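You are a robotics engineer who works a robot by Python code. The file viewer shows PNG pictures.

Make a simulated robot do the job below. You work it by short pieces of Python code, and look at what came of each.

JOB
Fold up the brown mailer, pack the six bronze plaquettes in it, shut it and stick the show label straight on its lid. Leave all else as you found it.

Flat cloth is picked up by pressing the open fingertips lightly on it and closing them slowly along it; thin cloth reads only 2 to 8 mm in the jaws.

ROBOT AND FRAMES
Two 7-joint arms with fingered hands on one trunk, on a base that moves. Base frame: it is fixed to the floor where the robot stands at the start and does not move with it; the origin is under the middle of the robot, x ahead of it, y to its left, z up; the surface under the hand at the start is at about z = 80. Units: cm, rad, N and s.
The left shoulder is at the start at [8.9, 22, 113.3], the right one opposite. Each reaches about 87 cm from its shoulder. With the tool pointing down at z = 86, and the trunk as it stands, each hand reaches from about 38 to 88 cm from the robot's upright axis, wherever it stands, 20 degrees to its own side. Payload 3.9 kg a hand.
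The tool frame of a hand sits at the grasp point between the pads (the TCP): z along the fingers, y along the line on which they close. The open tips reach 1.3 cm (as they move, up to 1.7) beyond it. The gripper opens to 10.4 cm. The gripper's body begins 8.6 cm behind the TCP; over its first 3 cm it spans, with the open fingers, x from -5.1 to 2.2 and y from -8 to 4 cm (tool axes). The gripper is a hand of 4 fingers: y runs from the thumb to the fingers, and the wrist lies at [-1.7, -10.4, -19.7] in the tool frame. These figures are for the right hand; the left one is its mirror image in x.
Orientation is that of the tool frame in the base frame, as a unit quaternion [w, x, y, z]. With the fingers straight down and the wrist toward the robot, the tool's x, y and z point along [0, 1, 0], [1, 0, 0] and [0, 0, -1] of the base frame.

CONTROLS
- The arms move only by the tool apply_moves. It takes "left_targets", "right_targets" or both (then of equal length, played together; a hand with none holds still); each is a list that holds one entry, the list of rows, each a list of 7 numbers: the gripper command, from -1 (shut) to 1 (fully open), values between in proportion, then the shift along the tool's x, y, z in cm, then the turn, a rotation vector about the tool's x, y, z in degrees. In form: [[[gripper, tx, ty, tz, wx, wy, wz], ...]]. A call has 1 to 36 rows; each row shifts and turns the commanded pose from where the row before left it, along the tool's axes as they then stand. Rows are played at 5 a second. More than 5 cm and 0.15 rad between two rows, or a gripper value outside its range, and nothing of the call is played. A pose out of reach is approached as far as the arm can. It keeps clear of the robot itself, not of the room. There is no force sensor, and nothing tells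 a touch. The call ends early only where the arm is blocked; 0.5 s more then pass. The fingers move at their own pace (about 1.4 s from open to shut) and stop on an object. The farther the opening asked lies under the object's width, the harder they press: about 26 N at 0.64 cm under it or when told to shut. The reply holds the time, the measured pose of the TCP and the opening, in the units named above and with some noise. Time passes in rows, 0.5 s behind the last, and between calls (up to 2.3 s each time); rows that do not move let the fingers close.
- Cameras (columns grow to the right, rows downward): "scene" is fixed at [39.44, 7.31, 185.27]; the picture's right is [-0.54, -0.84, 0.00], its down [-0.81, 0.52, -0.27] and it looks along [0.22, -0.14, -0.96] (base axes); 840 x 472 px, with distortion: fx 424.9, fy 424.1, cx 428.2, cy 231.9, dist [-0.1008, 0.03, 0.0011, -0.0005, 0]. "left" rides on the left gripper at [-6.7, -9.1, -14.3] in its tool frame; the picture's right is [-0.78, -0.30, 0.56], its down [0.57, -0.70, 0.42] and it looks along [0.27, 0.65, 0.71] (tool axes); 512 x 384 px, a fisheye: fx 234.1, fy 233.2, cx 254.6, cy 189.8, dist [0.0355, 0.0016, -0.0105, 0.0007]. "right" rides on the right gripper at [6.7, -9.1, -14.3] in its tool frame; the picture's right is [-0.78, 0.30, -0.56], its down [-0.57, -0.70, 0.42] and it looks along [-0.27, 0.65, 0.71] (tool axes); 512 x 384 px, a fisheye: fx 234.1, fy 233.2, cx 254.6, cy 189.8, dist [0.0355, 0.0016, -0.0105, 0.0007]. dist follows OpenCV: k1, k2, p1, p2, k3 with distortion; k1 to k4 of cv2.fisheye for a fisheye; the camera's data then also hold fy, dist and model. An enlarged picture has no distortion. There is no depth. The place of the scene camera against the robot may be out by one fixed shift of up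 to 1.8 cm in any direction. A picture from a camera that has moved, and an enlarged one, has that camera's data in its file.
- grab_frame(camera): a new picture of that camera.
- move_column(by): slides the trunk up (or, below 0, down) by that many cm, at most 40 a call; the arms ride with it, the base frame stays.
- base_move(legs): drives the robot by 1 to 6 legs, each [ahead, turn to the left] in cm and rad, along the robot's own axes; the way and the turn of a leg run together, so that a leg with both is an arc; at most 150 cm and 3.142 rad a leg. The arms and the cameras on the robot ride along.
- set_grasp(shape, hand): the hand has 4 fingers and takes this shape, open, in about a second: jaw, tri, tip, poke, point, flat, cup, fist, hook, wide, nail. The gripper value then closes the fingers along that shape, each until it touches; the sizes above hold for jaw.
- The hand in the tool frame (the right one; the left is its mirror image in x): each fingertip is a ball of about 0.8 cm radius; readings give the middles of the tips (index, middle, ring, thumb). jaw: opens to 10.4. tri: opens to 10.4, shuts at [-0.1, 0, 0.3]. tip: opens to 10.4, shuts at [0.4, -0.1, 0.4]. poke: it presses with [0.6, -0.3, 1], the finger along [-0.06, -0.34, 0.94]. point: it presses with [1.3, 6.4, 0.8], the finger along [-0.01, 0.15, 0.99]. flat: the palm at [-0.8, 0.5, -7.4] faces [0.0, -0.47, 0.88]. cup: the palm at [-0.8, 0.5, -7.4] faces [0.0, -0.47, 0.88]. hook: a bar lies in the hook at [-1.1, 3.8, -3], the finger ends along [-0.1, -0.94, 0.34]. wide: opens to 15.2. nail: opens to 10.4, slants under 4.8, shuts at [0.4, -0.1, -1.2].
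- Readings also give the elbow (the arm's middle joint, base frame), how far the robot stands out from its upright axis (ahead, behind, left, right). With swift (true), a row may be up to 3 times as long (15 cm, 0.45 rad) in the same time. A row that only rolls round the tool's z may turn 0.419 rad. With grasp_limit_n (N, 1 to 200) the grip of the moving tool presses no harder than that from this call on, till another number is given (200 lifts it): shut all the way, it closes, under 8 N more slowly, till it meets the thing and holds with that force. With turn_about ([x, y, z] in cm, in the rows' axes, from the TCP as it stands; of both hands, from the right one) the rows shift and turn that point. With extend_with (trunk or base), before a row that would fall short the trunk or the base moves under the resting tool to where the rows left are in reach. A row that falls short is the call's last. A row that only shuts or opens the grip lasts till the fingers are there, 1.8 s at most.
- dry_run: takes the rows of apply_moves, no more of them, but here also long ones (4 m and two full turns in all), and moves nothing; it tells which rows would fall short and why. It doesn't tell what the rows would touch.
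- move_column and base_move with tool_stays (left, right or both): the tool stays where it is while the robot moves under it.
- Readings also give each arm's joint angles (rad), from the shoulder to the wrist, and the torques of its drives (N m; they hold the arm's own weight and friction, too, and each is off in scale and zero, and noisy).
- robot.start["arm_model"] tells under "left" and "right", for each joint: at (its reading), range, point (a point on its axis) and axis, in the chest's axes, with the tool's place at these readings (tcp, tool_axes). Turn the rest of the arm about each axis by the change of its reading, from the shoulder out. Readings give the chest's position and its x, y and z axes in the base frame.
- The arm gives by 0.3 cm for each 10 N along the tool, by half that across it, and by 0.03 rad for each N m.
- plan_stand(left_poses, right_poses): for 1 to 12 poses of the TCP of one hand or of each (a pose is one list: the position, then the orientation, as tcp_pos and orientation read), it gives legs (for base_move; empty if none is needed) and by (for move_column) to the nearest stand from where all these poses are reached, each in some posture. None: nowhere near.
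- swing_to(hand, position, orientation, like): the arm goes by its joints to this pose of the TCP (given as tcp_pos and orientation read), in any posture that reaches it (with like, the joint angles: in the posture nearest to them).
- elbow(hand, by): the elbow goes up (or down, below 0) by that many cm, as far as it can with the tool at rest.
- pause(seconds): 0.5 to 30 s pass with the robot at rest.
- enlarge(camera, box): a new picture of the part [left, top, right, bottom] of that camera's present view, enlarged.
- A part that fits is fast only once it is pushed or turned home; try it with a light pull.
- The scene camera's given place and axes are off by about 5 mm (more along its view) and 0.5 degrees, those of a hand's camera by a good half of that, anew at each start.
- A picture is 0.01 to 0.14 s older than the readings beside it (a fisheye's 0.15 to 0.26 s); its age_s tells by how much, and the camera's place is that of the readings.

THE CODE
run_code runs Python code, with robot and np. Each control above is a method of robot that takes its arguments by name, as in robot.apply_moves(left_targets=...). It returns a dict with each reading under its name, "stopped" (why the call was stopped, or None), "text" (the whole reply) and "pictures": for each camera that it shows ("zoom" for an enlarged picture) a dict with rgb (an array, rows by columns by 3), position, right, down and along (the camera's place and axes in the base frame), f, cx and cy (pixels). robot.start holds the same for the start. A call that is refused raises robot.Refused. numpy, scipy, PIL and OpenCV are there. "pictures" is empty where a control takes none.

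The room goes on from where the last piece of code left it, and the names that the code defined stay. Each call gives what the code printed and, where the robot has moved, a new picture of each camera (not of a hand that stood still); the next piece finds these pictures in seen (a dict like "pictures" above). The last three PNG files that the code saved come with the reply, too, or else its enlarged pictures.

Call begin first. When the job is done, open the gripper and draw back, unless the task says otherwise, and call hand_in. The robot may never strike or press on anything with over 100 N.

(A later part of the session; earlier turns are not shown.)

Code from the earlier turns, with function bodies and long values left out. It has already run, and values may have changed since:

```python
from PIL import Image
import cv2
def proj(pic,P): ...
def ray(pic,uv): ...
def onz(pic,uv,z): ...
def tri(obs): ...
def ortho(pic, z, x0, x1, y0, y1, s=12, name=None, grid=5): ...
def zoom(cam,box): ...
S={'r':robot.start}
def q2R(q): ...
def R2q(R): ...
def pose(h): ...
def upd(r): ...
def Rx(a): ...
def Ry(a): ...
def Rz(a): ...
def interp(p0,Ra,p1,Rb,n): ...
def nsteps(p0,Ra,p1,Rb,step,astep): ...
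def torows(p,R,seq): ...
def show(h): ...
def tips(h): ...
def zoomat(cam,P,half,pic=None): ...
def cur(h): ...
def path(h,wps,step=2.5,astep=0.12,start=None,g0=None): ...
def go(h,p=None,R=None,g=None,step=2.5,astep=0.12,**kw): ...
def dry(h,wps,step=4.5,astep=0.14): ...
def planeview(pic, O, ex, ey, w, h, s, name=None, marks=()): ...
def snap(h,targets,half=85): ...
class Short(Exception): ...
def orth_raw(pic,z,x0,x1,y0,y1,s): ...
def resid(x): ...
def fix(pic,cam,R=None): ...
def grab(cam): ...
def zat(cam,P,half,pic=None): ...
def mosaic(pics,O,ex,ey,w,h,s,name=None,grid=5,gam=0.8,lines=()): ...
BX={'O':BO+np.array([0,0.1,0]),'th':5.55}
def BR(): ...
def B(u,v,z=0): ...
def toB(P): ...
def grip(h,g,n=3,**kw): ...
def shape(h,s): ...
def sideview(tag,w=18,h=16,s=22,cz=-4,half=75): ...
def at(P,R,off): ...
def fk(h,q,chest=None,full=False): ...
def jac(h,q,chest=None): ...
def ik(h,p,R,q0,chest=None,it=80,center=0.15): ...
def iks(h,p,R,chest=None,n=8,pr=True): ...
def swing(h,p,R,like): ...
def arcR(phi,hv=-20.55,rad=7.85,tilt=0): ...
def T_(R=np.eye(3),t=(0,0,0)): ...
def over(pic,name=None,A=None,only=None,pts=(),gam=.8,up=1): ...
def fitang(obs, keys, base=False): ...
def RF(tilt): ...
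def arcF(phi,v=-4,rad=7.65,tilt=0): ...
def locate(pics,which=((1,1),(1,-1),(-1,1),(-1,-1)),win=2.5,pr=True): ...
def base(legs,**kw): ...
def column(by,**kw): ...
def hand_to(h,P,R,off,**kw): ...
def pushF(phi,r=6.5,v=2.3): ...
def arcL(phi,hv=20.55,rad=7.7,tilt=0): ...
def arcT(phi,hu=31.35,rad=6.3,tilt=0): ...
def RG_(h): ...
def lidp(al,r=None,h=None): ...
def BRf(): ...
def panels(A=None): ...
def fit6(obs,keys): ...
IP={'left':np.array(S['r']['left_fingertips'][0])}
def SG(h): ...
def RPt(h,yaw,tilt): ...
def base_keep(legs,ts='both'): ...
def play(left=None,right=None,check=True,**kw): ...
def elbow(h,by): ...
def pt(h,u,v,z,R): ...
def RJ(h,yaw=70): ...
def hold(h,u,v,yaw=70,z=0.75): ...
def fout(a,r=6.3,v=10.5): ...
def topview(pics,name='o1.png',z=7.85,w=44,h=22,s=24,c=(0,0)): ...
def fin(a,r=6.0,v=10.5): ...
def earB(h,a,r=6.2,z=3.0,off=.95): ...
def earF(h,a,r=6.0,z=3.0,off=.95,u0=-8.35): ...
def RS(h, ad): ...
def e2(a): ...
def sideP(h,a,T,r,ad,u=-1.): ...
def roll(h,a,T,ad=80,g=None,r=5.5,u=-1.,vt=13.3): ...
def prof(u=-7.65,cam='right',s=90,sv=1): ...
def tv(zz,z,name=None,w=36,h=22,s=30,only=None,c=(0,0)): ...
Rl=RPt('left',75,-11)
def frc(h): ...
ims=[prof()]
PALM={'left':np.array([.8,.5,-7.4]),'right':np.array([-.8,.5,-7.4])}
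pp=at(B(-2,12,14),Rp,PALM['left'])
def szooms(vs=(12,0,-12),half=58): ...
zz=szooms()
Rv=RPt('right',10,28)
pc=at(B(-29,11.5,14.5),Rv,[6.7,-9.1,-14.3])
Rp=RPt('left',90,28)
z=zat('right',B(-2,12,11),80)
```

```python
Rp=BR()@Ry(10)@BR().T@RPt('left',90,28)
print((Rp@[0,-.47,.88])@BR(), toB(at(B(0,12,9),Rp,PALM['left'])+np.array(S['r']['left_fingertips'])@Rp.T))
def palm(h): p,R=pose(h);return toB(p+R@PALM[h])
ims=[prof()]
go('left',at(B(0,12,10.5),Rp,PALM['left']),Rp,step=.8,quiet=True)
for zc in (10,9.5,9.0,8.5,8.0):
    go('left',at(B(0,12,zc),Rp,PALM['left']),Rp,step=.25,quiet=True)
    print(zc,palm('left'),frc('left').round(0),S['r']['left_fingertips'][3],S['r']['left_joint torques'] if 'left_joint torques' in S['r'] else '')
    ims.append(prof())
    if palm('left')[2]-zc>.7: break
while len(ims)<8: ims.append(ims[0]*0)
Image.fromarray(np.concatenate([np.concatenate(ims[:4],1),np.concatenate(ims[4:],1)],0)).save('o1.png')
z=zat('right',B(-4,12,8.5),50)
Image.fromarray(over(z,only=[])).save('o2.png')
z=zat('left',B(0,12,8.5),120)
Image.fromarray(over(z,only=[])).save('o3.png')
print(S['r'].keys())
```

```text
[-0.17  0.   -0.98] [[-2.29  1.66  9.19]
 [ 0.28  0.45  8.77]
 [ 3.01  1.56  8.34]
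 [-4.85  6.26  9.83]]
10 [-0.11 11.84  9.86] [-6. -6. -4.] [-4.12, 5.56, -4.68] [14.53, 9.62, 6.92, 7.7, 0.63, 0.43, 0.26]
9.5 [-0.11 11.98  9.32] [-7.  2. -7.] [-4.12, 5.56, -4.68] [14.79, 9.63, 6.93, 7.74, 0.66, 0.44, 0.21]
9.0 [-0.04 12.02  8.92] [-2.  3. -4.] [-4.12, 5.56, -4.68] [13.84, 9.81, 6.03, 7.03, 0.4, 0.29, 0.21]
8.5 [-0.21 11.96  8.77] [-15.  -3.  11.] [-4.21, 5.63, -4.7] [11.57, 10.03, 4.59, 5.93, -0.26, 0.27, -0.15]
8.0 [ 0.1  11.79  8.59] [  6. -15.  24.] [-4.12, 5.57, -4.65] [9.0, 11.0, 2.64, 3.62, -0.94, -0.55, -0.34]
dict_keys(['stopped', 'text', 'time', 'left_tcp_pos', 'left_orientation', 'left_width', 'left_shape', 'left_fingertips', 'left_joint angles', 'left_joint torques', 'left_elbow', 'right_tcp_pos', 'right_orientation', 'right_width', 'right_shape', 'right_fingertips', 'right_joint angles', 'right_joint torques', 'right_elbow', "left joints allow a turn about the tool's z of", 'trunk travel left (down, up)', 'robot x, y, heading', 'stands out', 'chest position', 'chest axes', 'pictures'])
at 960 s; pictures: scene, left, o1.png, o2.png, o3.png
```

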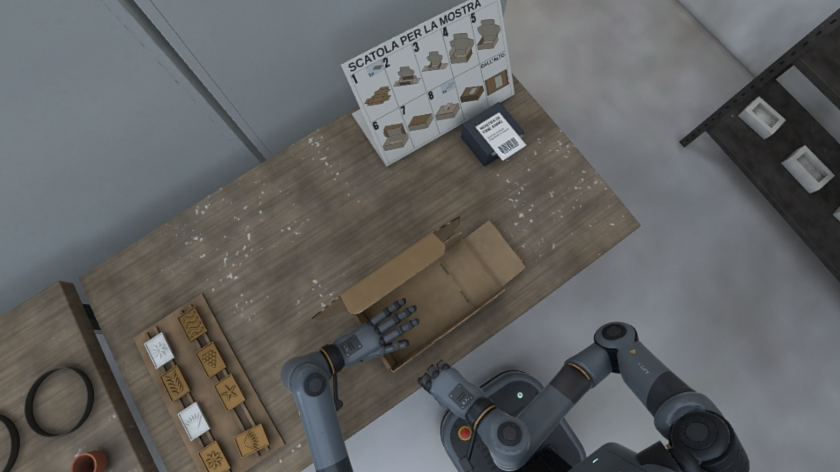

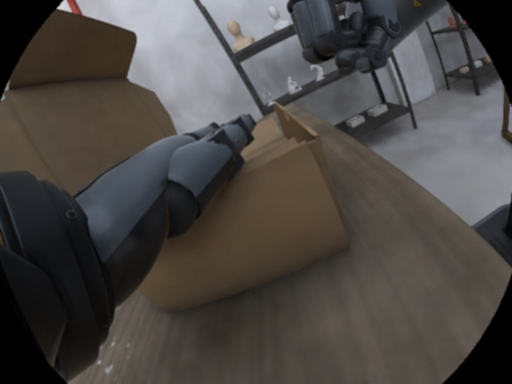

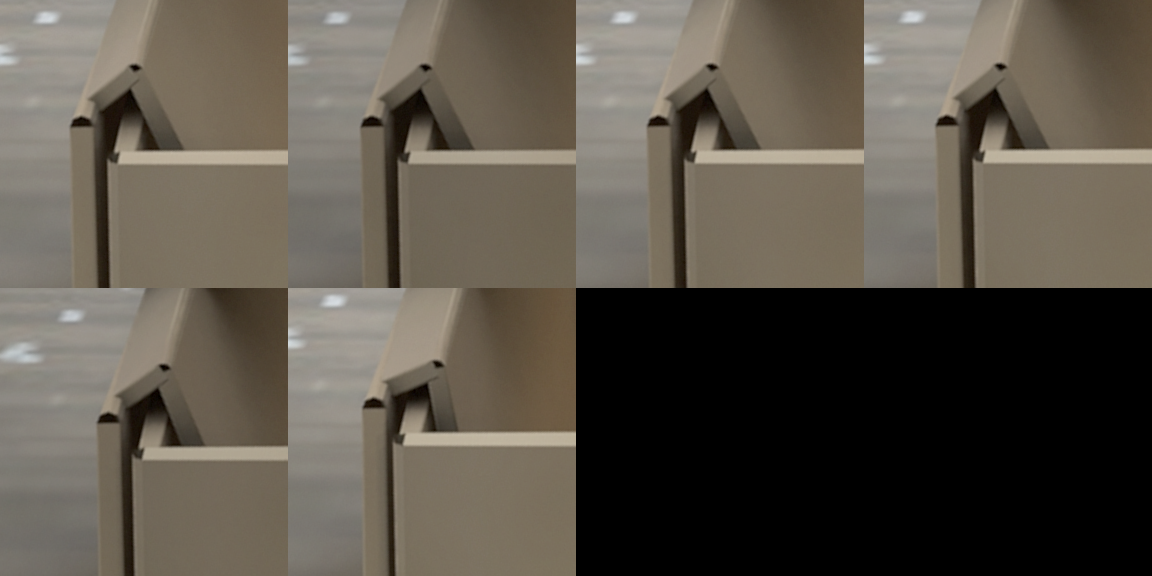

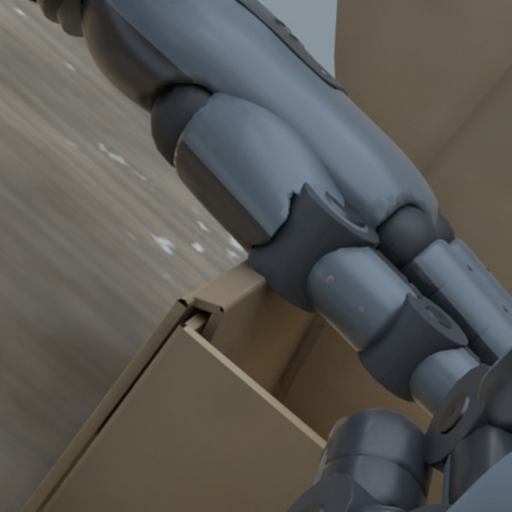

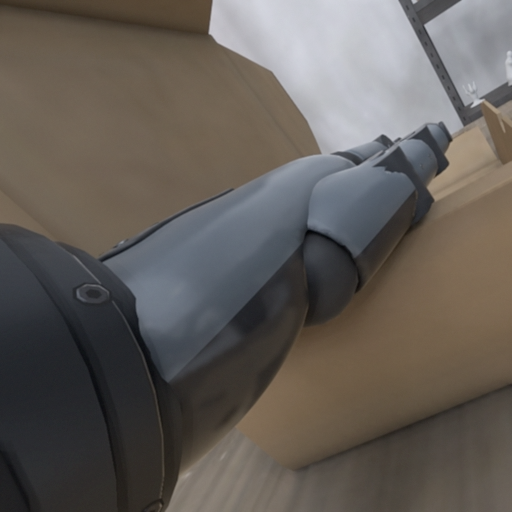

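```python
def jac(h,P):
    q=np.array(S['r'][h+'_joint angles']);o=fk(h,q);p0,R0_=o[0],o[1];off=R0_.T@(P-p0);J=[]
    for i in range(7):
        d=q.copy();d[i]+=1e-3;o=fk(h,d);J.append(((o[0]+o[1]@off)-P)/1e-3/100)
    return np.array(J)
def tq(h): return np.array(S['r'][h+'_joint torques'])
def ftq(h,P,t0): return np.linalg.lstsq(jac(h,P),t0-tq(h),rcond=None)[0]
t0=np.array([14.7,9.63,6.93,7.72,.65,.44,.23])
print(ftq('left',B(0,12,8.5),t0))
ims=[prof()]
for zc in (7.8,7.6,7.4,7.2,7.0):
    go('left',at(B(0,12,zc),Rp,PALM['left']),Rp,step=.1,quiet=True)
    F=ftq('left',B(0,12,8.5),t0)
    print(zc,palm('left'),frc('left').round(0),F.round(0))
    ims.append(prof())
    if F[2]>42: break
while len(ims)<8: ims.append(ims[0]*0)
Image.fromarray(np.concatenate([np.concatenate(ims[:4],1),np.concatenate(ims[4:],1)],0)).save('o1.png')
```

```text
[ 0.09 -1.91 13.2 ]
7.8 [-0.12 11.86  8.65] [ -7. -14.  34.] [-1. -2. 16.]
7.6 [-0.08 11.88  8.63] [ -5. -15.  41.] [-2. -1. 20.]
7.4 [ 0.13 11.79  8.59] [  3. -21.  48.] [ 3. -1. 22.]
7.2 [ 0.07 11.89  8.52] [  3. -17.  51.] [-1. -1. 26.]
7.0 [-0.02 11.82  8.56] [ -3. -24.  62.] [-2. -0. 30.]
at 964 s; pictures: scene, o1.png
```

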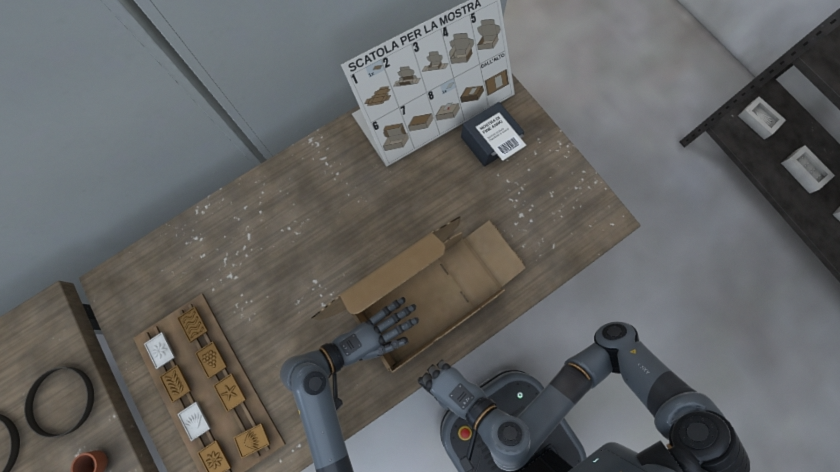

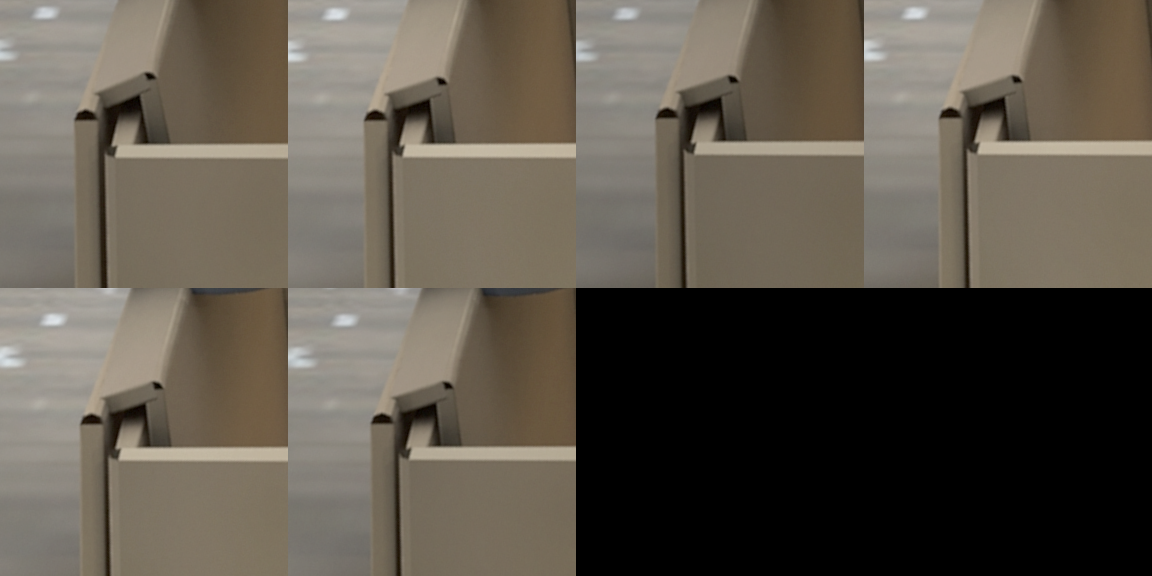

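```python
ims=[prof()]
go('left',at(B(0,12,8.4),Rp,PALM['left']),Rp,step=.2,quiet=True);ims.append(prof())
go('left',at(B(0,12,9.5),Rp,PALM['left']),Rp,step=.25,quiet=True);ims.append(prof())
go('left',at(B(-1,13,17),Rp,PALM['left']),Rp,step=1.5,quiet=True);ims.append(prof())
Image.fromarray(np.concatenate(ims,1)).save('o1.png')
def relp(h='left'):
    t=np.array(S['r'][h+'_fingertips'])-PALM[h]
    return np.stack([t[:,0],t@[0,.88,.47],t@[0,-.47,.88]],1).round(1).tolist()
for s in ('hook','cup'):
    shape('left',s)
    for g in (1,.3,-.3,-1):
        grip('left',g,3,grasp_limit_n=20);print(s,g,relp())
        if s=='hook' and g==-.3:
            z=zat('right',B(-1,11,15),80);Image.fromarray(over(z,only=[])).save('o2.png')
```

```text
hook 1 [[-1.8, 5.3, 3.7], [0.3, 5.9, 4.1], [2.5, 5.2, 3.9], [-5.8, 5.2, 0.9]]
hook 0.3 [[-1.7, 3.2, 3.6], [0.3, 3.7, 4.0], [2.3, 3.0, 3.8], [-5.8, 5.3, 0.8]]
hook -0.3 [[-1.7, 1.9, 3.0], [0.3, 2.3, 3.3], [2.3, 1.6, 3.0], [-5.8, 5.3, 0.8]]
hook -1 [[-1.7, 0.8, 2.0], [0.3, 0.9, 2.2], [2.3, 0.5, 2.1], [-4.8, 5.5, 0.6]]
cup 1 [[-2.5, 10.4, -0.3], [0.3, 11.5, -0.2], [3.2, 10.6, -0.5], [-6.4, 5.0, 1.8]]
cup 0.3 [[-2.4, 10.0, 1.2], [0.2, 11.2, 1.1], [3.1, 10.4, 1.1], [-6.3, 4.9, 1.9]]
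cup -0.3 [[-2.2, 9.2, 3.1], [0.3, 10.5, 2.4], [2.9, 9.7, 2.3], [-6.2, 4.9, 1.9]]
cup -1 [[-1.7, 5.2, 5.5], [0.3, 4.7, 6.2], [2.3, 3.9, 5.9], [-6.2, 4.9, 1.9]]
at 983 s; pictures: scene, left, o1.png, o2.png
```

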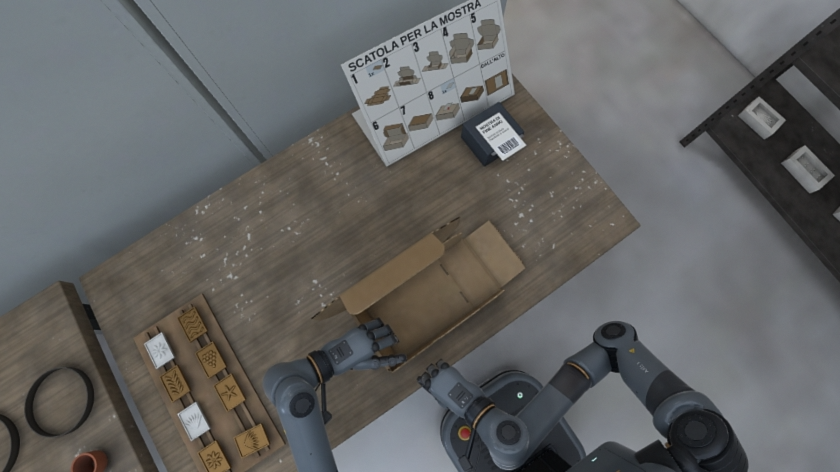

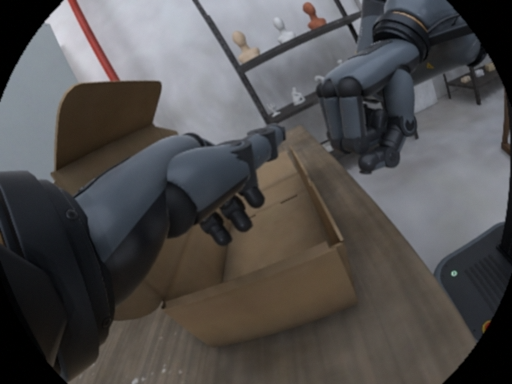

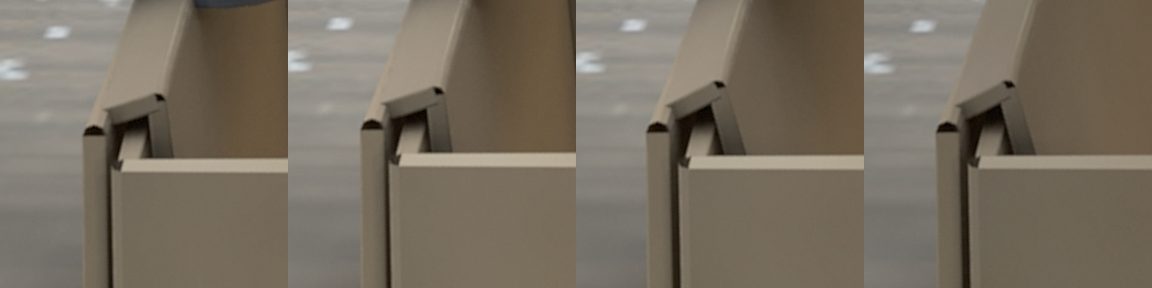

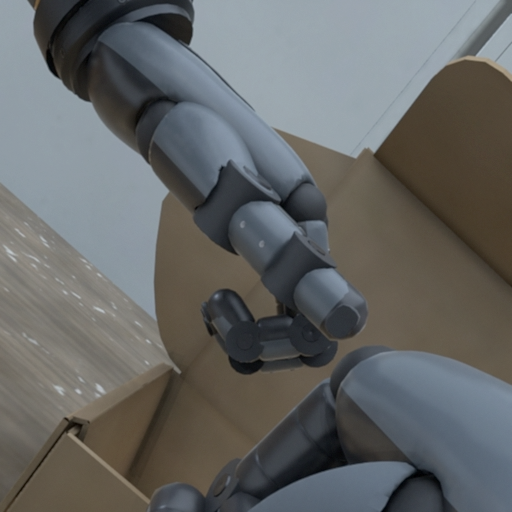

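```python
shape('left','hook');grip('left',1,2)
zz=szooms();locate(zz,which=((1,-1),(-1,-1)))
def pl(zc,v=13.1,u=0): return at(B(u,v,zc),Rp,PALM['left']),Rp
go('left',*pl(12),step=1.5,quiet=True)
go('left',*pl(9.6),step=.6,quiet=True);t0=tq('left')
ims=[prof()]
for zc in (9.0,8.4):
    go('left',*pl(zc),step=.2,quiet=True);print(zc,palm('left'),ftq('left',B(0,12,8.5),t0).round(0),toB(tips('left')).round(1).tolist())
ims.append(prof())
for g in (.3,.1,-.1,-.3):
    grip('left',g,5,grasp_limit_n=9);print(g,palm('left'),ftq('left',B(0,12,8.5),t0).round(0),toB(tips('left')).round(1).tolist())
    ims.append(prof())
while len(ims)<8: ims.append(ims[0]*0)
Image.fromarray(np.concatenate([np.concatenate(ims[:4],1),np.concatenate(ims[4:],1)],0)).save('o1.png')
```

```text
moved [0.   0.12] 0.0 res [0. 0.] {'O': array([48.  ,  4.79, 80.  ]), 'th': np.float64(2.8297695291926006), 'rx': 0, 'ry': 0, 'dz': 0}
9.0 [-0.13 13.03  9.01] [1. 0. 3.] [[-2.6, 7.8, 5.6], [-0.5, 7.1, 5.0], [1.6, 7.9, 4.7], [-6.0, 7.7, 9.2]]
8.4 [-0.06 12.99  8.66] [-0.  0. 11.] [[-2.5, 7.7, 5.3], [-0.5, 7.1, 4.6], [1.7, 7.9, 4.3], [-5.9, 7.8, 8.9]]
0.3 [-0.04 12.99  8.66] [ 3. -2.  9.] [[-2.3, 9.7, 5.4], [-0.5, 9.3, 4.6], [1.5, 10.0, 4.4], [-5.9, 7.8, 8.9]]
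0.1 [-0.01 12.98  8.7 ] [ 3. -2. 10.] [[-2.4, 10.3, 5.6], [-0.4, 9.9, 4.8], [1.6, 10.4, 4.7], [-5.9, 7.8, 9.0]]
-0.1 [-0.04 13.    8.66] [ 4. -3.  9.] [[-2.3, 10.6, 5.7], [-0.4, 10.4, 5.1], [1.5, 10.6, 4.8], [-5.8, 7.6, 8.9]]
-0.3 [-0.08 13.02  8.64] [ 2. -2. 10.] [[-2.3, 10.8, 5.9], [-0.4, 10.8, 5.1], [1.5, 10.8, 4.8], [-5.9, 7.8, 9.0]]
at 999 s; pictures: scene, left, o1.png
```

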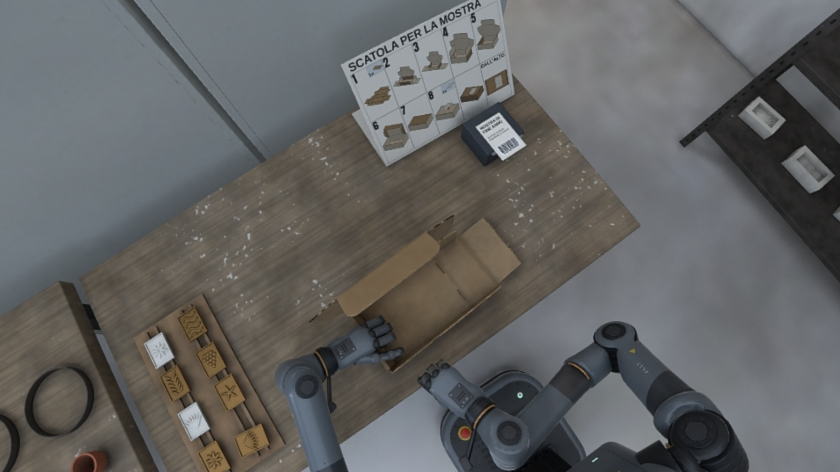

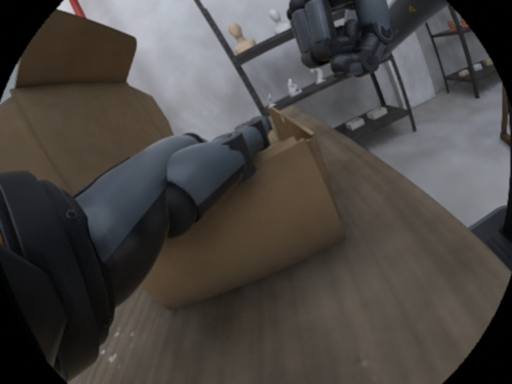

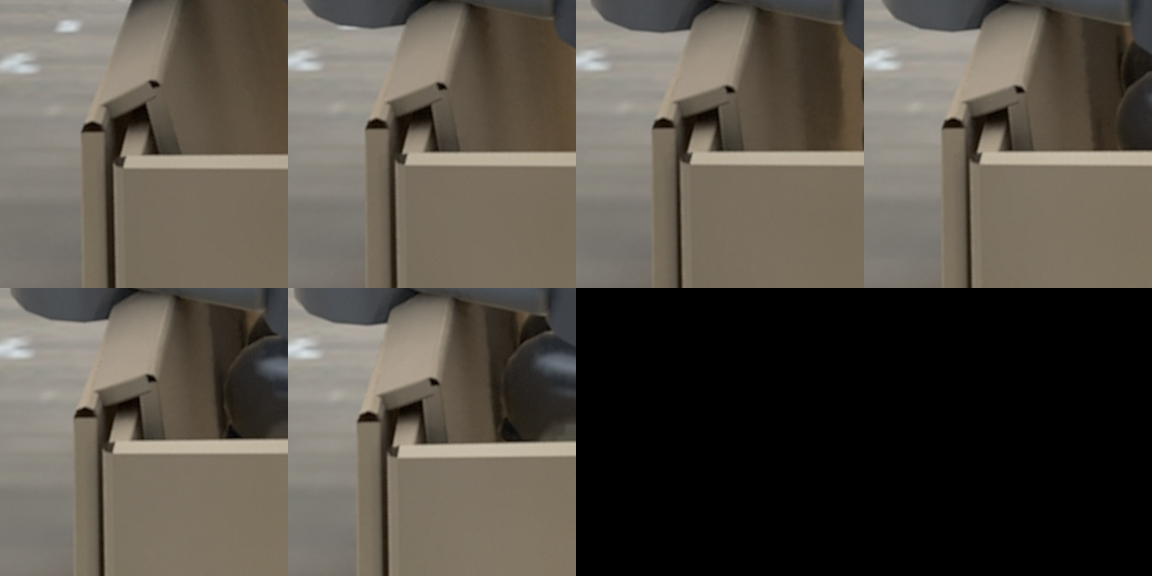

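```python
ims=[]
def st(tag):
    print(tag,palm('left'),ftq('left',B(0,12,8.5),t0).round(0),toB(tips('left'))[:3].round(1).tolist());ims.append(prof())
go('left',*pl(8.8),step=.2,quiet=True);st(8.8)
grip('left',-.45,5,grasp_limit_n=9);st('g')
for zc in (8.4,8.0,7.6,7.2):
    go('left',*pl(zc),step=.15,quiet=True);st(zc)
def sheet(ims,name='o1.png'):
    ims=list(ims)
    while len(ims)%4: ims.append(ims[0]*0)
    Image.fromarray(np.concatenate([np.concatenate(ims[i:i+4],1) for i in range(0,len(ims),4)],0)).save(name)
sheet(ims)
```

```text
8.8 [-0.19 12.94  8.88] [ 3. -2.  4.] [[-2.4, 10.7, 6.0], [-0.5, 10.8, 5.4], [1.5, 11.0, 5.2]]
g [-0.23 12.94  8.88] [ 2. -2.  4.] [[-2.4, 10.9, 6.1], [-0.6, 10.9, 5.4], [1.4, 11.2, 5.3]]
8.4 [-0.21 12.93  8.84] [-0. -1. 11.] [[-2.5, 10.9, 6.0], [-0.5, 11.0, 5.3], [1.5, 11.2, 5.3]]
8.0 [-0.14 13.04  8.71] [ 0. -1. 15.] [[-2.4, 11.1, 5.9], [-0.4, 11.1, 5.3], [1.6, 11.4, 5.1]]
7.6 [-0.1  12.97  8.73] [ 1. -4. 22.] [[-2.4, 11.0, 6.0], [-0.4, 11.0, 5.3], [1.6, 11.4, 5.2]]
7.2 [-0.09 12.97  8.68] [ 4. -3. 29.] [[-2.4, 11.0, 5.9], [-0.4, 11.2, 5.3], [1.6, 11.4, 5.2]]
at 1005 s; pictures: scene, left, o1.png
```

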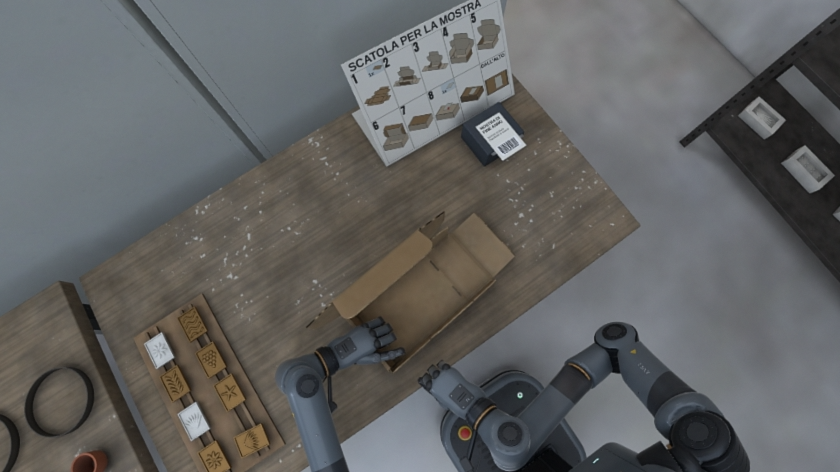

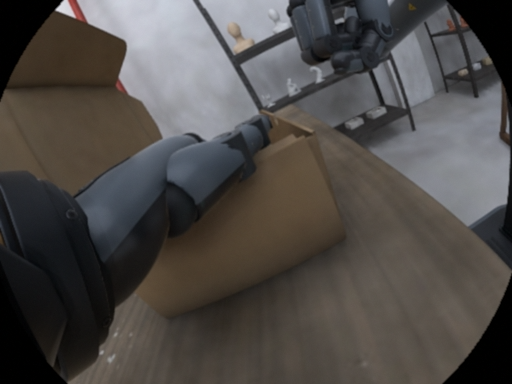

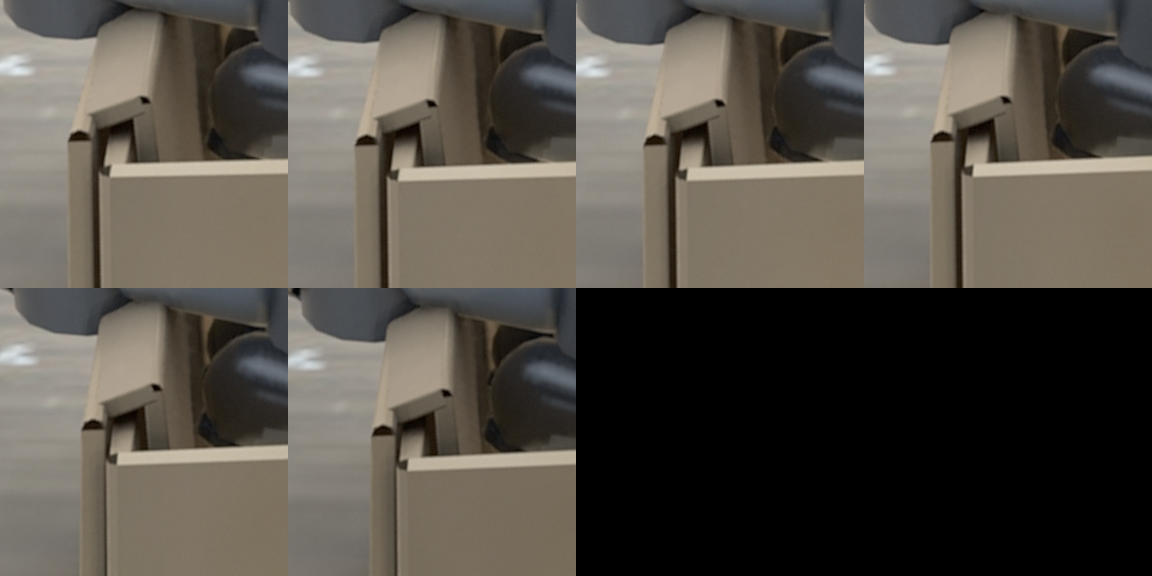

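```python
grip('left',1,3,grasp_limit_n=20)
go('left',*pl(9.6),step=.3,quiet=True)
go('left',*pl(20,v=14,u=-2.5),step=1.5,quiet=True)
shape('left','jaw');grip('left',-.85,3)
Rj=RPt('left',90,20)
go('left',B(-2.5,12,14),Rj,quiet=True)
z=zat('right',B(-2,12,17),90)
p,R=pose('left')
pts=[p+R@[0,y,z_] for y,z_ in[(0,0),(.5,-7.4),(2.22,-6.11)]]
im=mosaic([z],p+[0,0,4],-BR()[:,1],np.array([0,0,1.]),16,16,40,grid=0,gam=.7).copy()
for q in pts:
    d=q-p;cv2.circle(im,(int(320-d@BR()[:,1]*40),int(320-(d[2]-4)*40)),4,(255,0,0),-1)
Image.fromarray(im).save('o2.png')
zz=szooms();
BX['th']+=6;BX['O']=B(1,0,0)
locate(zz,which=((1,-1),(-1,-1)));tv(zz,.2,'o1.png',only=['floor','F','L1','L2','L3','slotR0','slotR1','R1']);
```

```text
moved [0.17 0.8 ] -0.34 res [0. 0.] {'O': array([49.04,  5.76, 80.  ]), 'th': np.float64(8.488727250333755), 'rx': 0, 'ry': 0, 'dz': 0}
at 1015 s; pictures: scene, left, o2.png, o1.png
```

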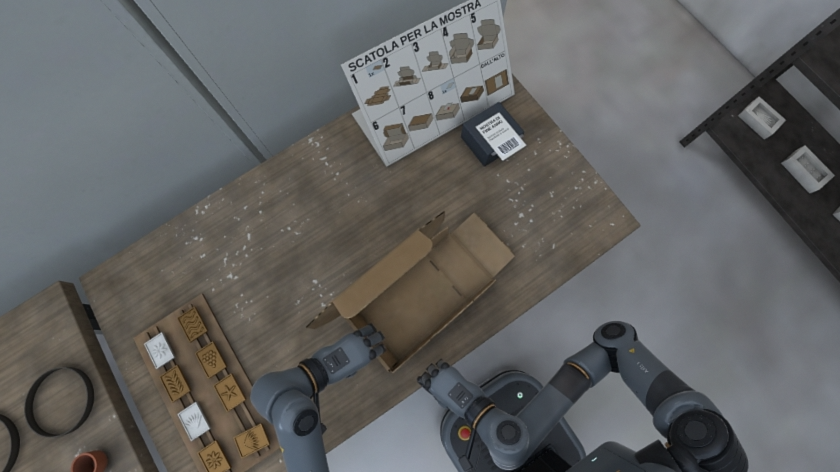

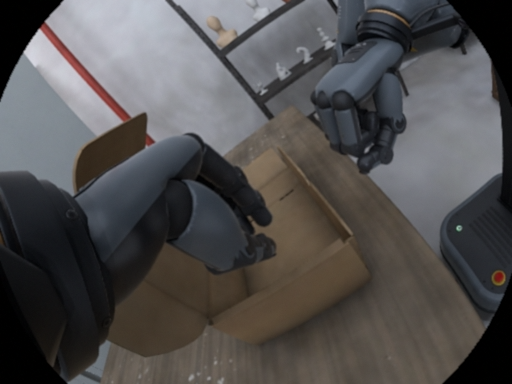

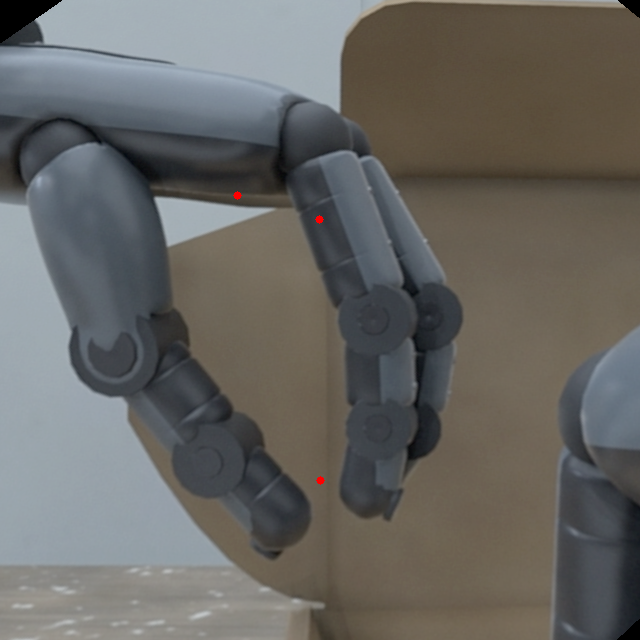

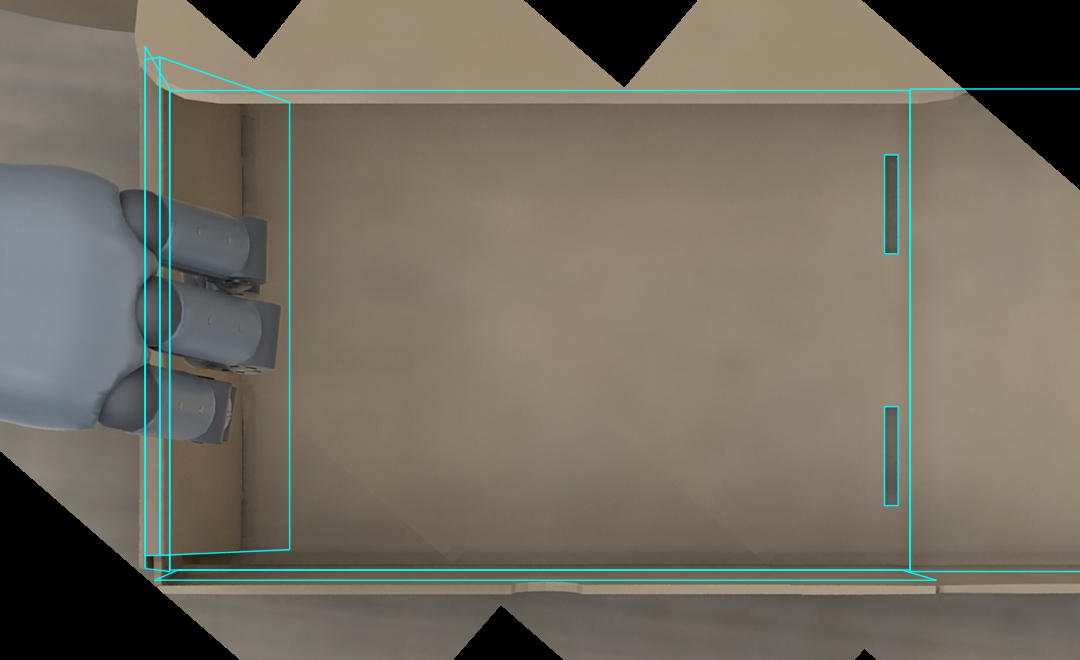

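```python
go('left',B(-2,17,17),quiet=True)
shape('left','hook');grip('left',1,2)
go('right',B(-14,2,15),RPt('right',5,20),quiet=True)
shape('right','jaw');grip('right',0,2)
Rf=RPt('right',0,12)
play(right=path('right',[(B(-8.6,-1,12),Rf),(B(-8.5,-1,8),Rf),(B(-8.35,-1,4.8),Rf)],1.5),quiet=True)
grip('right',-1,6,grasp_limit_n=20)
print(toB(tips('right')));show('right')
zz=szooms();locate(zz,which=((1,-1),(-1,-1)));tv(zz,.2,'o1.png',only=['floor','F','L1','L2','L3','slotR0','slotR1','R1']);
Image.fromarray(prof()).save('o2.png')
```

```text
[[-7.78 -0.34  4.43]
 [-7.68 -2.06  4.4 ]
 [-7.77 -4.    4.77]
 [-9.11 -1.02  4.23]]
right t 1028.5 pos [41.09  3.56 84.72] x [-0.15  0.99 -0.  ] y [0.97 0.15 0.21] z [ 0.2   0.03 -0.98] w 0.0 q [0.499, 0.412, -1.052, 2.117, -0.124, -1.553, 1.108] elb [15.45, -30.0, 88.99]
moved [-0.1  -0.26] -1.7 res [0. 0.] {'O': array([48.98,  5.49, 80.  ]), 'th': np.float64(6.783998931326487), 'rx': 0, 'ry': 0, 'dz': 0}
at 1029 s; pictures: scene, right, left, o1.png, o2.png
```

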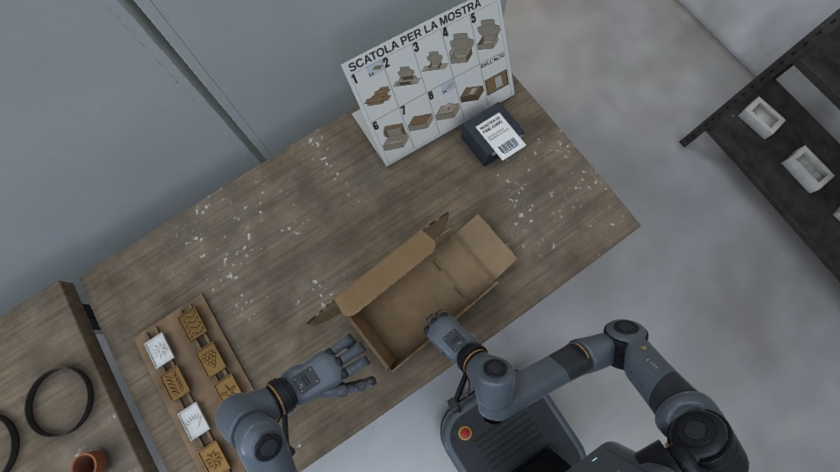

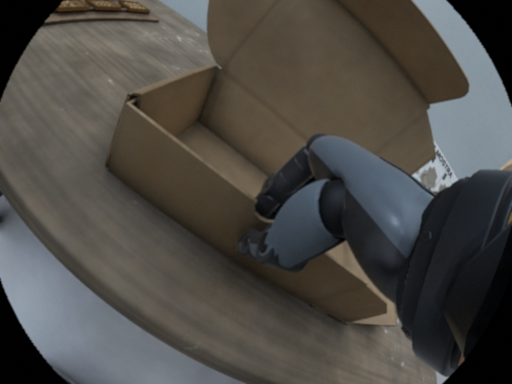

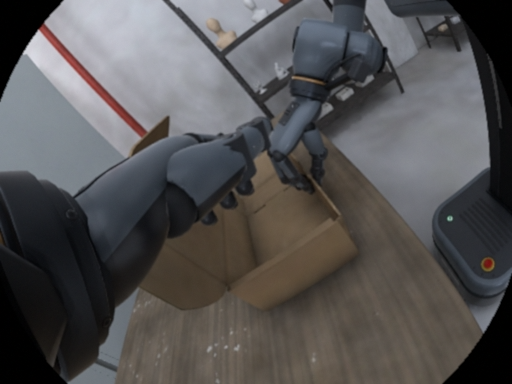

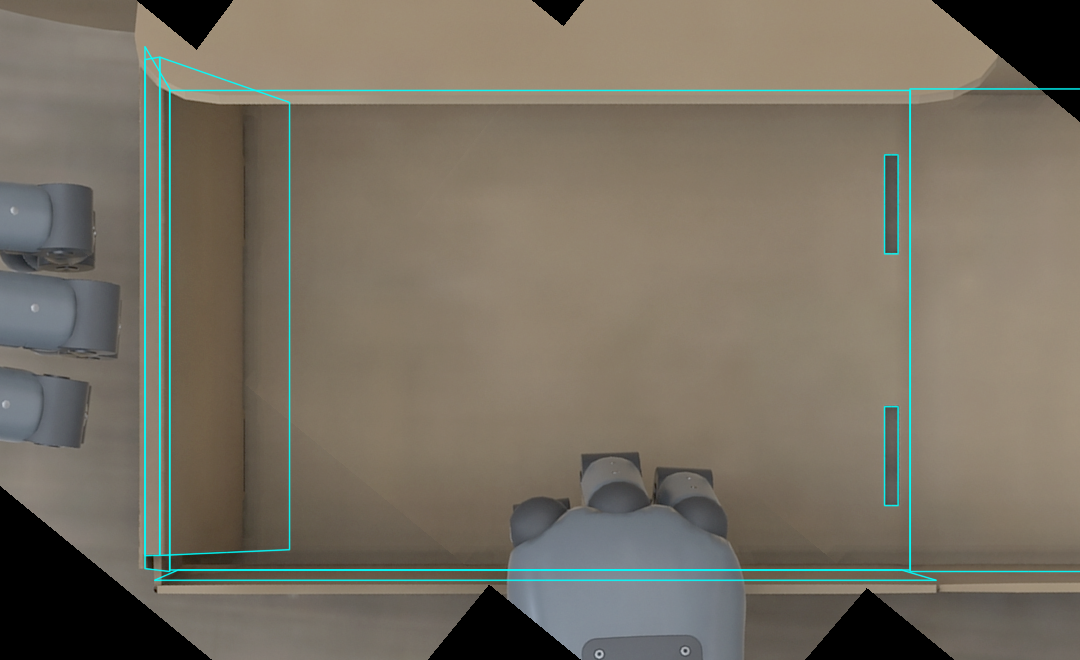

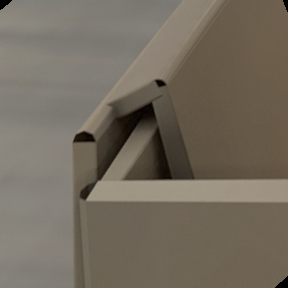

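```python
Rp=BR()@Ry(15)@BR().T@RPt('left',90,18)
def pl(zc,v=12.4,u=0): return at(B(u,v,zc),Rp,PALM['left']),Rp
print(toB(pl(9)[0]+np.array(S['r']['left_fingertips'])@Rp.T))
play(left=path('left',[pl(15),pl(10.2)],1.2),quiet=True);t0=tq('left')
ims=[];st(10.2)
go('left',*pl(9.5),step=.2,quiet=True);st(9.5)
for g in (.2,0,-.2,-.4):
    grip('left',g,5,grasp_limit_n=6);st(g)
sheet(ims)
z=zat('right',B(-2,12,7),70);Image.fromarray(over(z,only=[])).save('o2.png')
```

```text
[[-2.93  7.89  5.06]
 [-1.02  7.37  3.97]
 [ 1.18  8.14  3.75]
 [-6.05  7.35  8.78]]
10.2 [-0.2  12.49  9.98] [0. 0. 0.] [[-3.1, 8.0, 6.1], [-1.2, 7.4, 5.0], [1.0, 8.2, 4.7]]
9.5 [-0.12 12.38  9.25] [-0. -0.  1.] [[-3.1, 7.9, 5.3], [-1.2, 7.4, 4.2], [1.0, 8.1, 4.0]]
0.2 [-0.1  12.36  9.24] [ 2. -2. -1.] [[-2.8, 9.9, 5.8], [-1.0, 9.6, 4.8], [1.1, 9.9, 4.6]]
0 [-0.11 12.37  9.23] [ 2. -3. -1.] [[-2.7, 10.4, 6.0], [-1.0, 10.2, 5.1], [1.1, 10.4, 4.7]]
-0.2 [-0.11 12.36  9.23] [ 1. -2. -1.] [[-2.7, 10.4, 6.0], [-0.9, 10.3, 5.1], [1.1, 10.4, 4.7]]
-0.4 [-0.11 12.37  9.23] [ 1. -2. -1.] [[-2.7, 10.4, 6.0], [-0.9, 10.3, 5.1], [1.1, 10.4, 4.7]]
at 1039 s; pictures: scene, left, o1.png, o2.png
```

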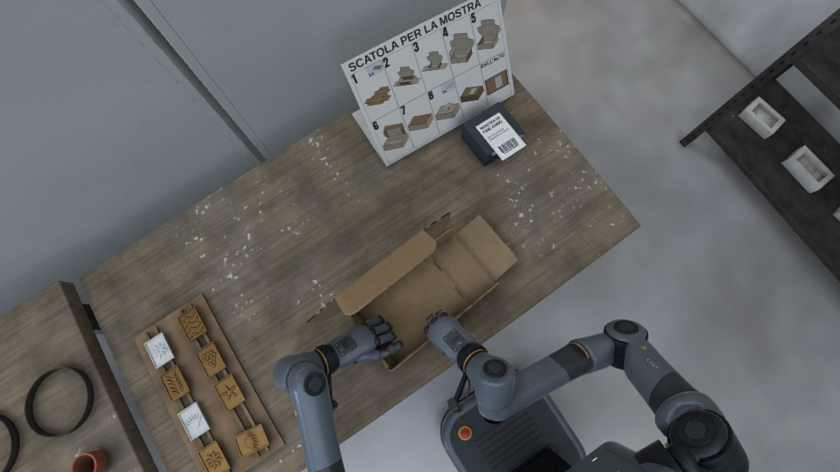

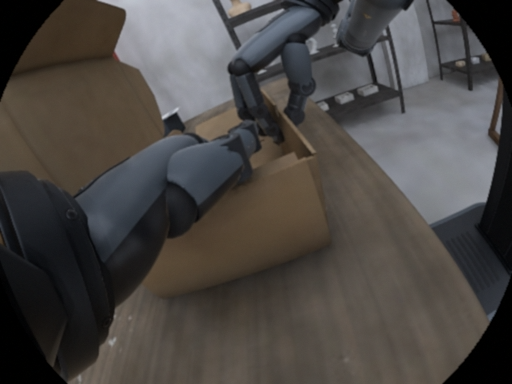

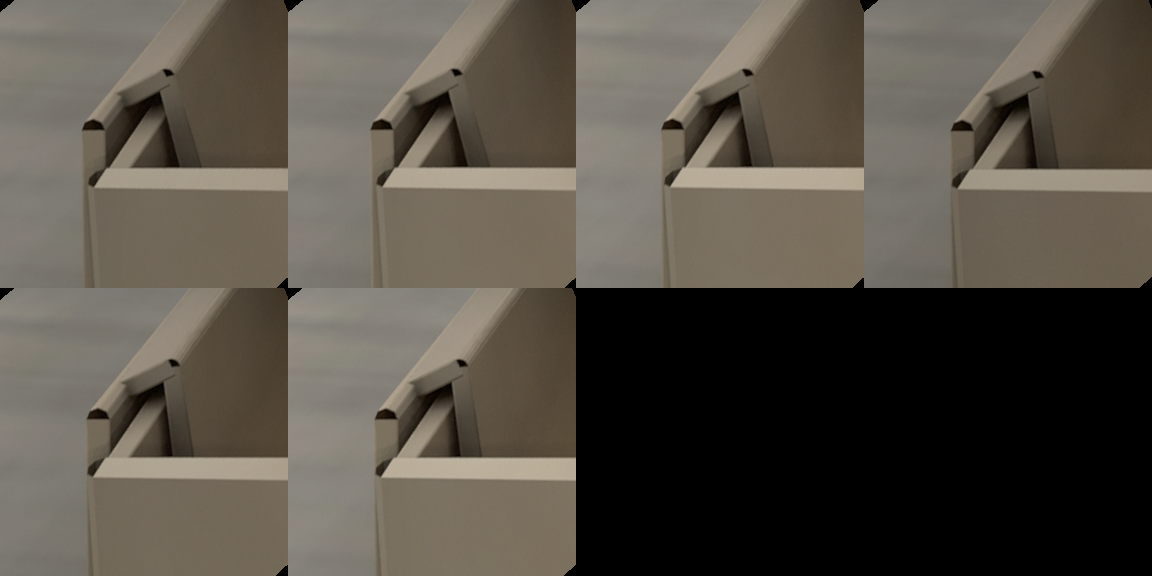

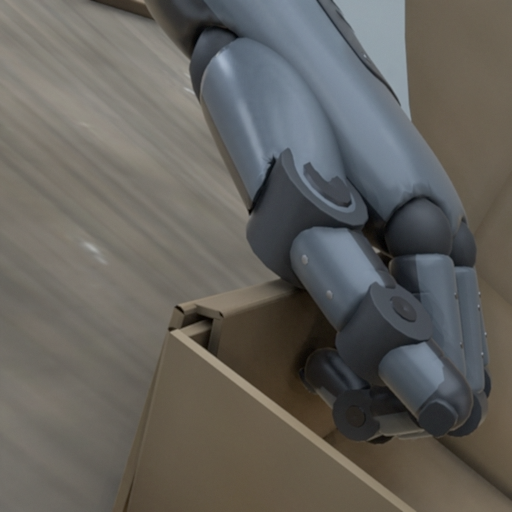

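```python
ims=[]
grip('left',-.5,6,grasp_limit_n=14);st('14N')
go('left',*pl(8.9),step=.2,quiet=True);st(8.9)
go('right',cur('right')[0]+BR()@[.45,0,0],step=.15,quiet=True);st('F');print(toB(tips('right')))
for zc in (8.5,8.1,7.7):
    go('left',*pl(zc),step=.15,quiet=True);st(zc)
sheet(ims)
z=zat('right',B(-2,12,7),70);Image.fromarray(over(z,only=[])).save('o2.png')
```

```text
14N [-0.11 12.3   9.13] [ 1. -5. -2.] [[-2.6, 10.8, 6.4], [-0.8, 10.8, 5.7], [1.2, 11.0, 5.1]]
8.9 [-0.04 12.17  8.89] [ 2. -9.  1.] [[-2.5, 10.9, 6.5], [-0.7, 10.9, 5.7], [1.3, 11.0, 5.1]]
F [-0.06 12.3   8.82] [ 3. -5.  2.] [[-2.5, 11.0, 6.4], [-0.6, 11.2, 5.9], [1.4, 11.4, 5.0]]
[[-7.36 -0.22  4.59]
 [-7.16 -2.    4.49]
 [-7.14 -3.97  4.76]
 [-8.65 -0.99  4.39]]
8.5 [-0.11 12.24  8.75] [ 1. -5.  7.] [[-2.6, 11.0, 6.3], [-0.6, 11.1, 5.8], [1.3, 11.3, 4.9]]
8.1 [-0.05 12.37  8.57] [ 0. -1. 13.] [[-2.5, 11.1, 6.2], [-0.6, 11.2, 5.6], [1.4, 11.4, 4.7]]
7.7 [-0.01 12.21  8.4 ] [-1. -1. 18.] [[-2.5, 10.9, 6.0], [-0.5, 11.1, 5.5], [1.4, 11.3, 4.6]]
at 1046 s; pictures: scene, right, left, o1.png, o2.png
```

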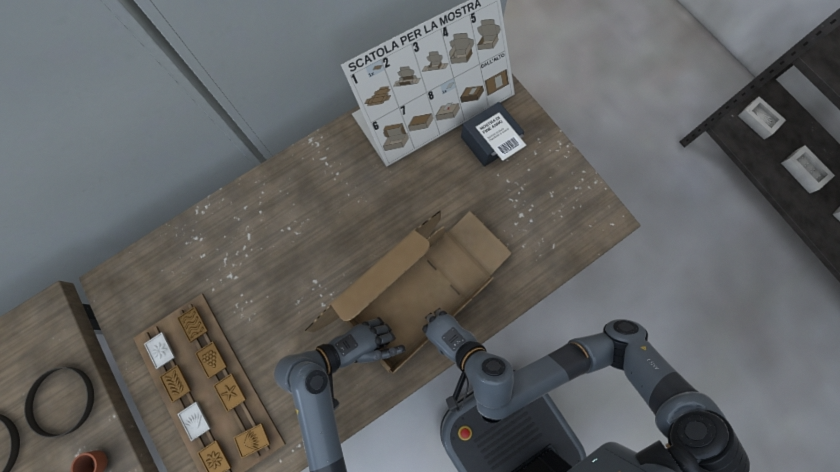

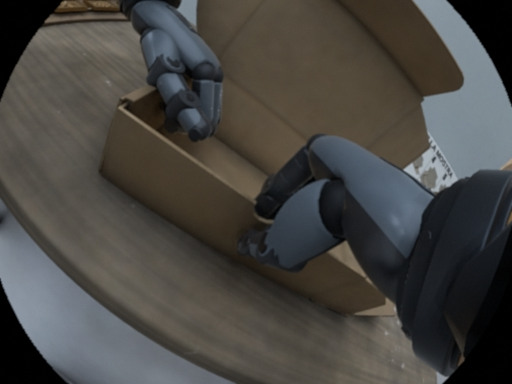

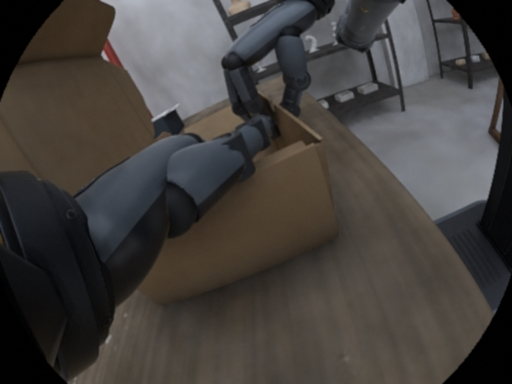

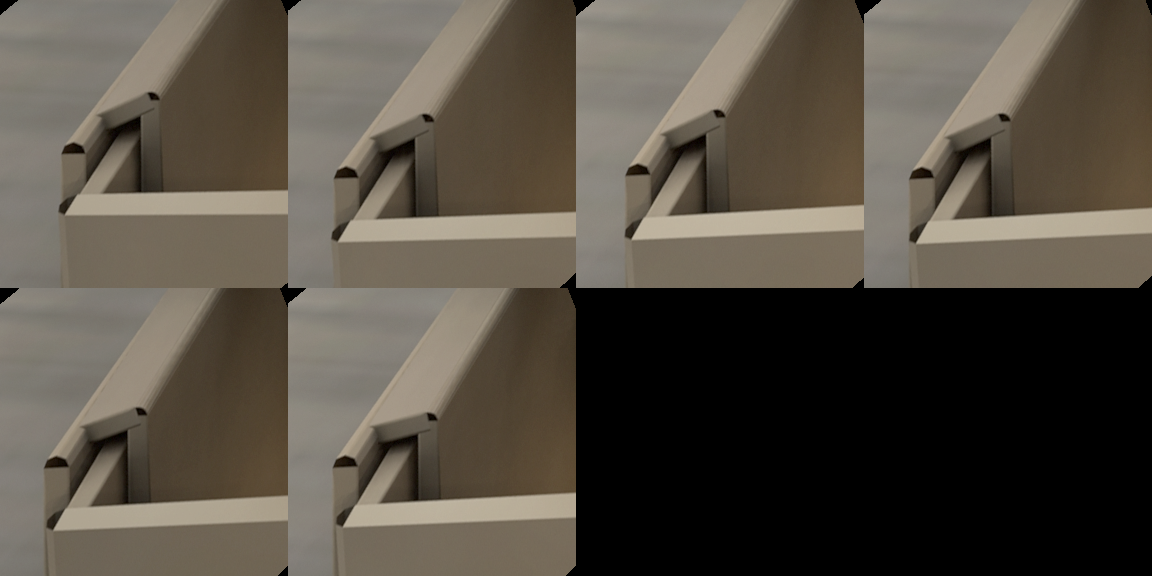

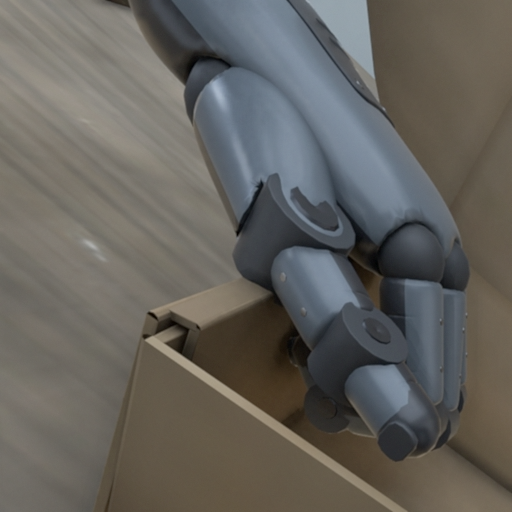

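```python
ims=[]
go('right',cur('right')[0]+BR()@[.35,0,0],step=.12,quiet=True);st('F');print(toB(tips('right')))
for zc in (7.4,7.1,6.8,6.5,6.3):
    go('left',*pl(zc),step=.1,quiet=True);st(zc)
    if ftq('left',B(0,12,8.5),t0)[2]>35: break
sheet(ims)
z=zat('right',B(-2,12,7),70);Image.fromarray(over(z,only=[])).save('o2.png')
```

```text
F [-0.03 12.21  8.4 ] [ 0. -1. 17.] [[-2.5, 10.9, 6.0], [-0.5, 11.1, 5.5], [1.4, 11.3, 4.6]]
[[-7.33 -0.23  4.69]
 [-6.99 -2.    4.68]
 [-6.97 -3.98  4.95]
 [-8.47 -0.98  4.46]]
7.4 [-0.02 12.24  8.34] [ 0. -1. 21.] [[-2.5, 11.0, 5.9], [-0.5, 11.1, 5.4], [1.4, 11.3, 4.5]]
7.1 [ 0.07 12.09  8.37] [-0. -2. 23.] [[-2.3, 10.8, 6.1], [-0.4, 11.0, 5.4], [1.5, 11.2, 4.5]]
6.8 [ 0.07 12.1   8.32] [ 1. -3. 27.] [[-2.3, 10.8, 6.0], [-0.4, 11.0, 5.4], [1.5, 11.2, 4.5]]
6.5 [ 0.09 12.22  8.27] [-4. -1. 34.] [[-2.3, 10.9, 6.0], [-0.4, 11.1, 5.3], [1.5, 11.3, 4.4]]
6.3 [ 0.12 12.22  8.23] [-3. -1. 38.] [[-2.3, 10.9, 5.9], [-0.4, 11.1, 5.3], [1.6, 11.3, 4.4]]
at 1050 s; pictures: scene, o1.png, o2.png
```

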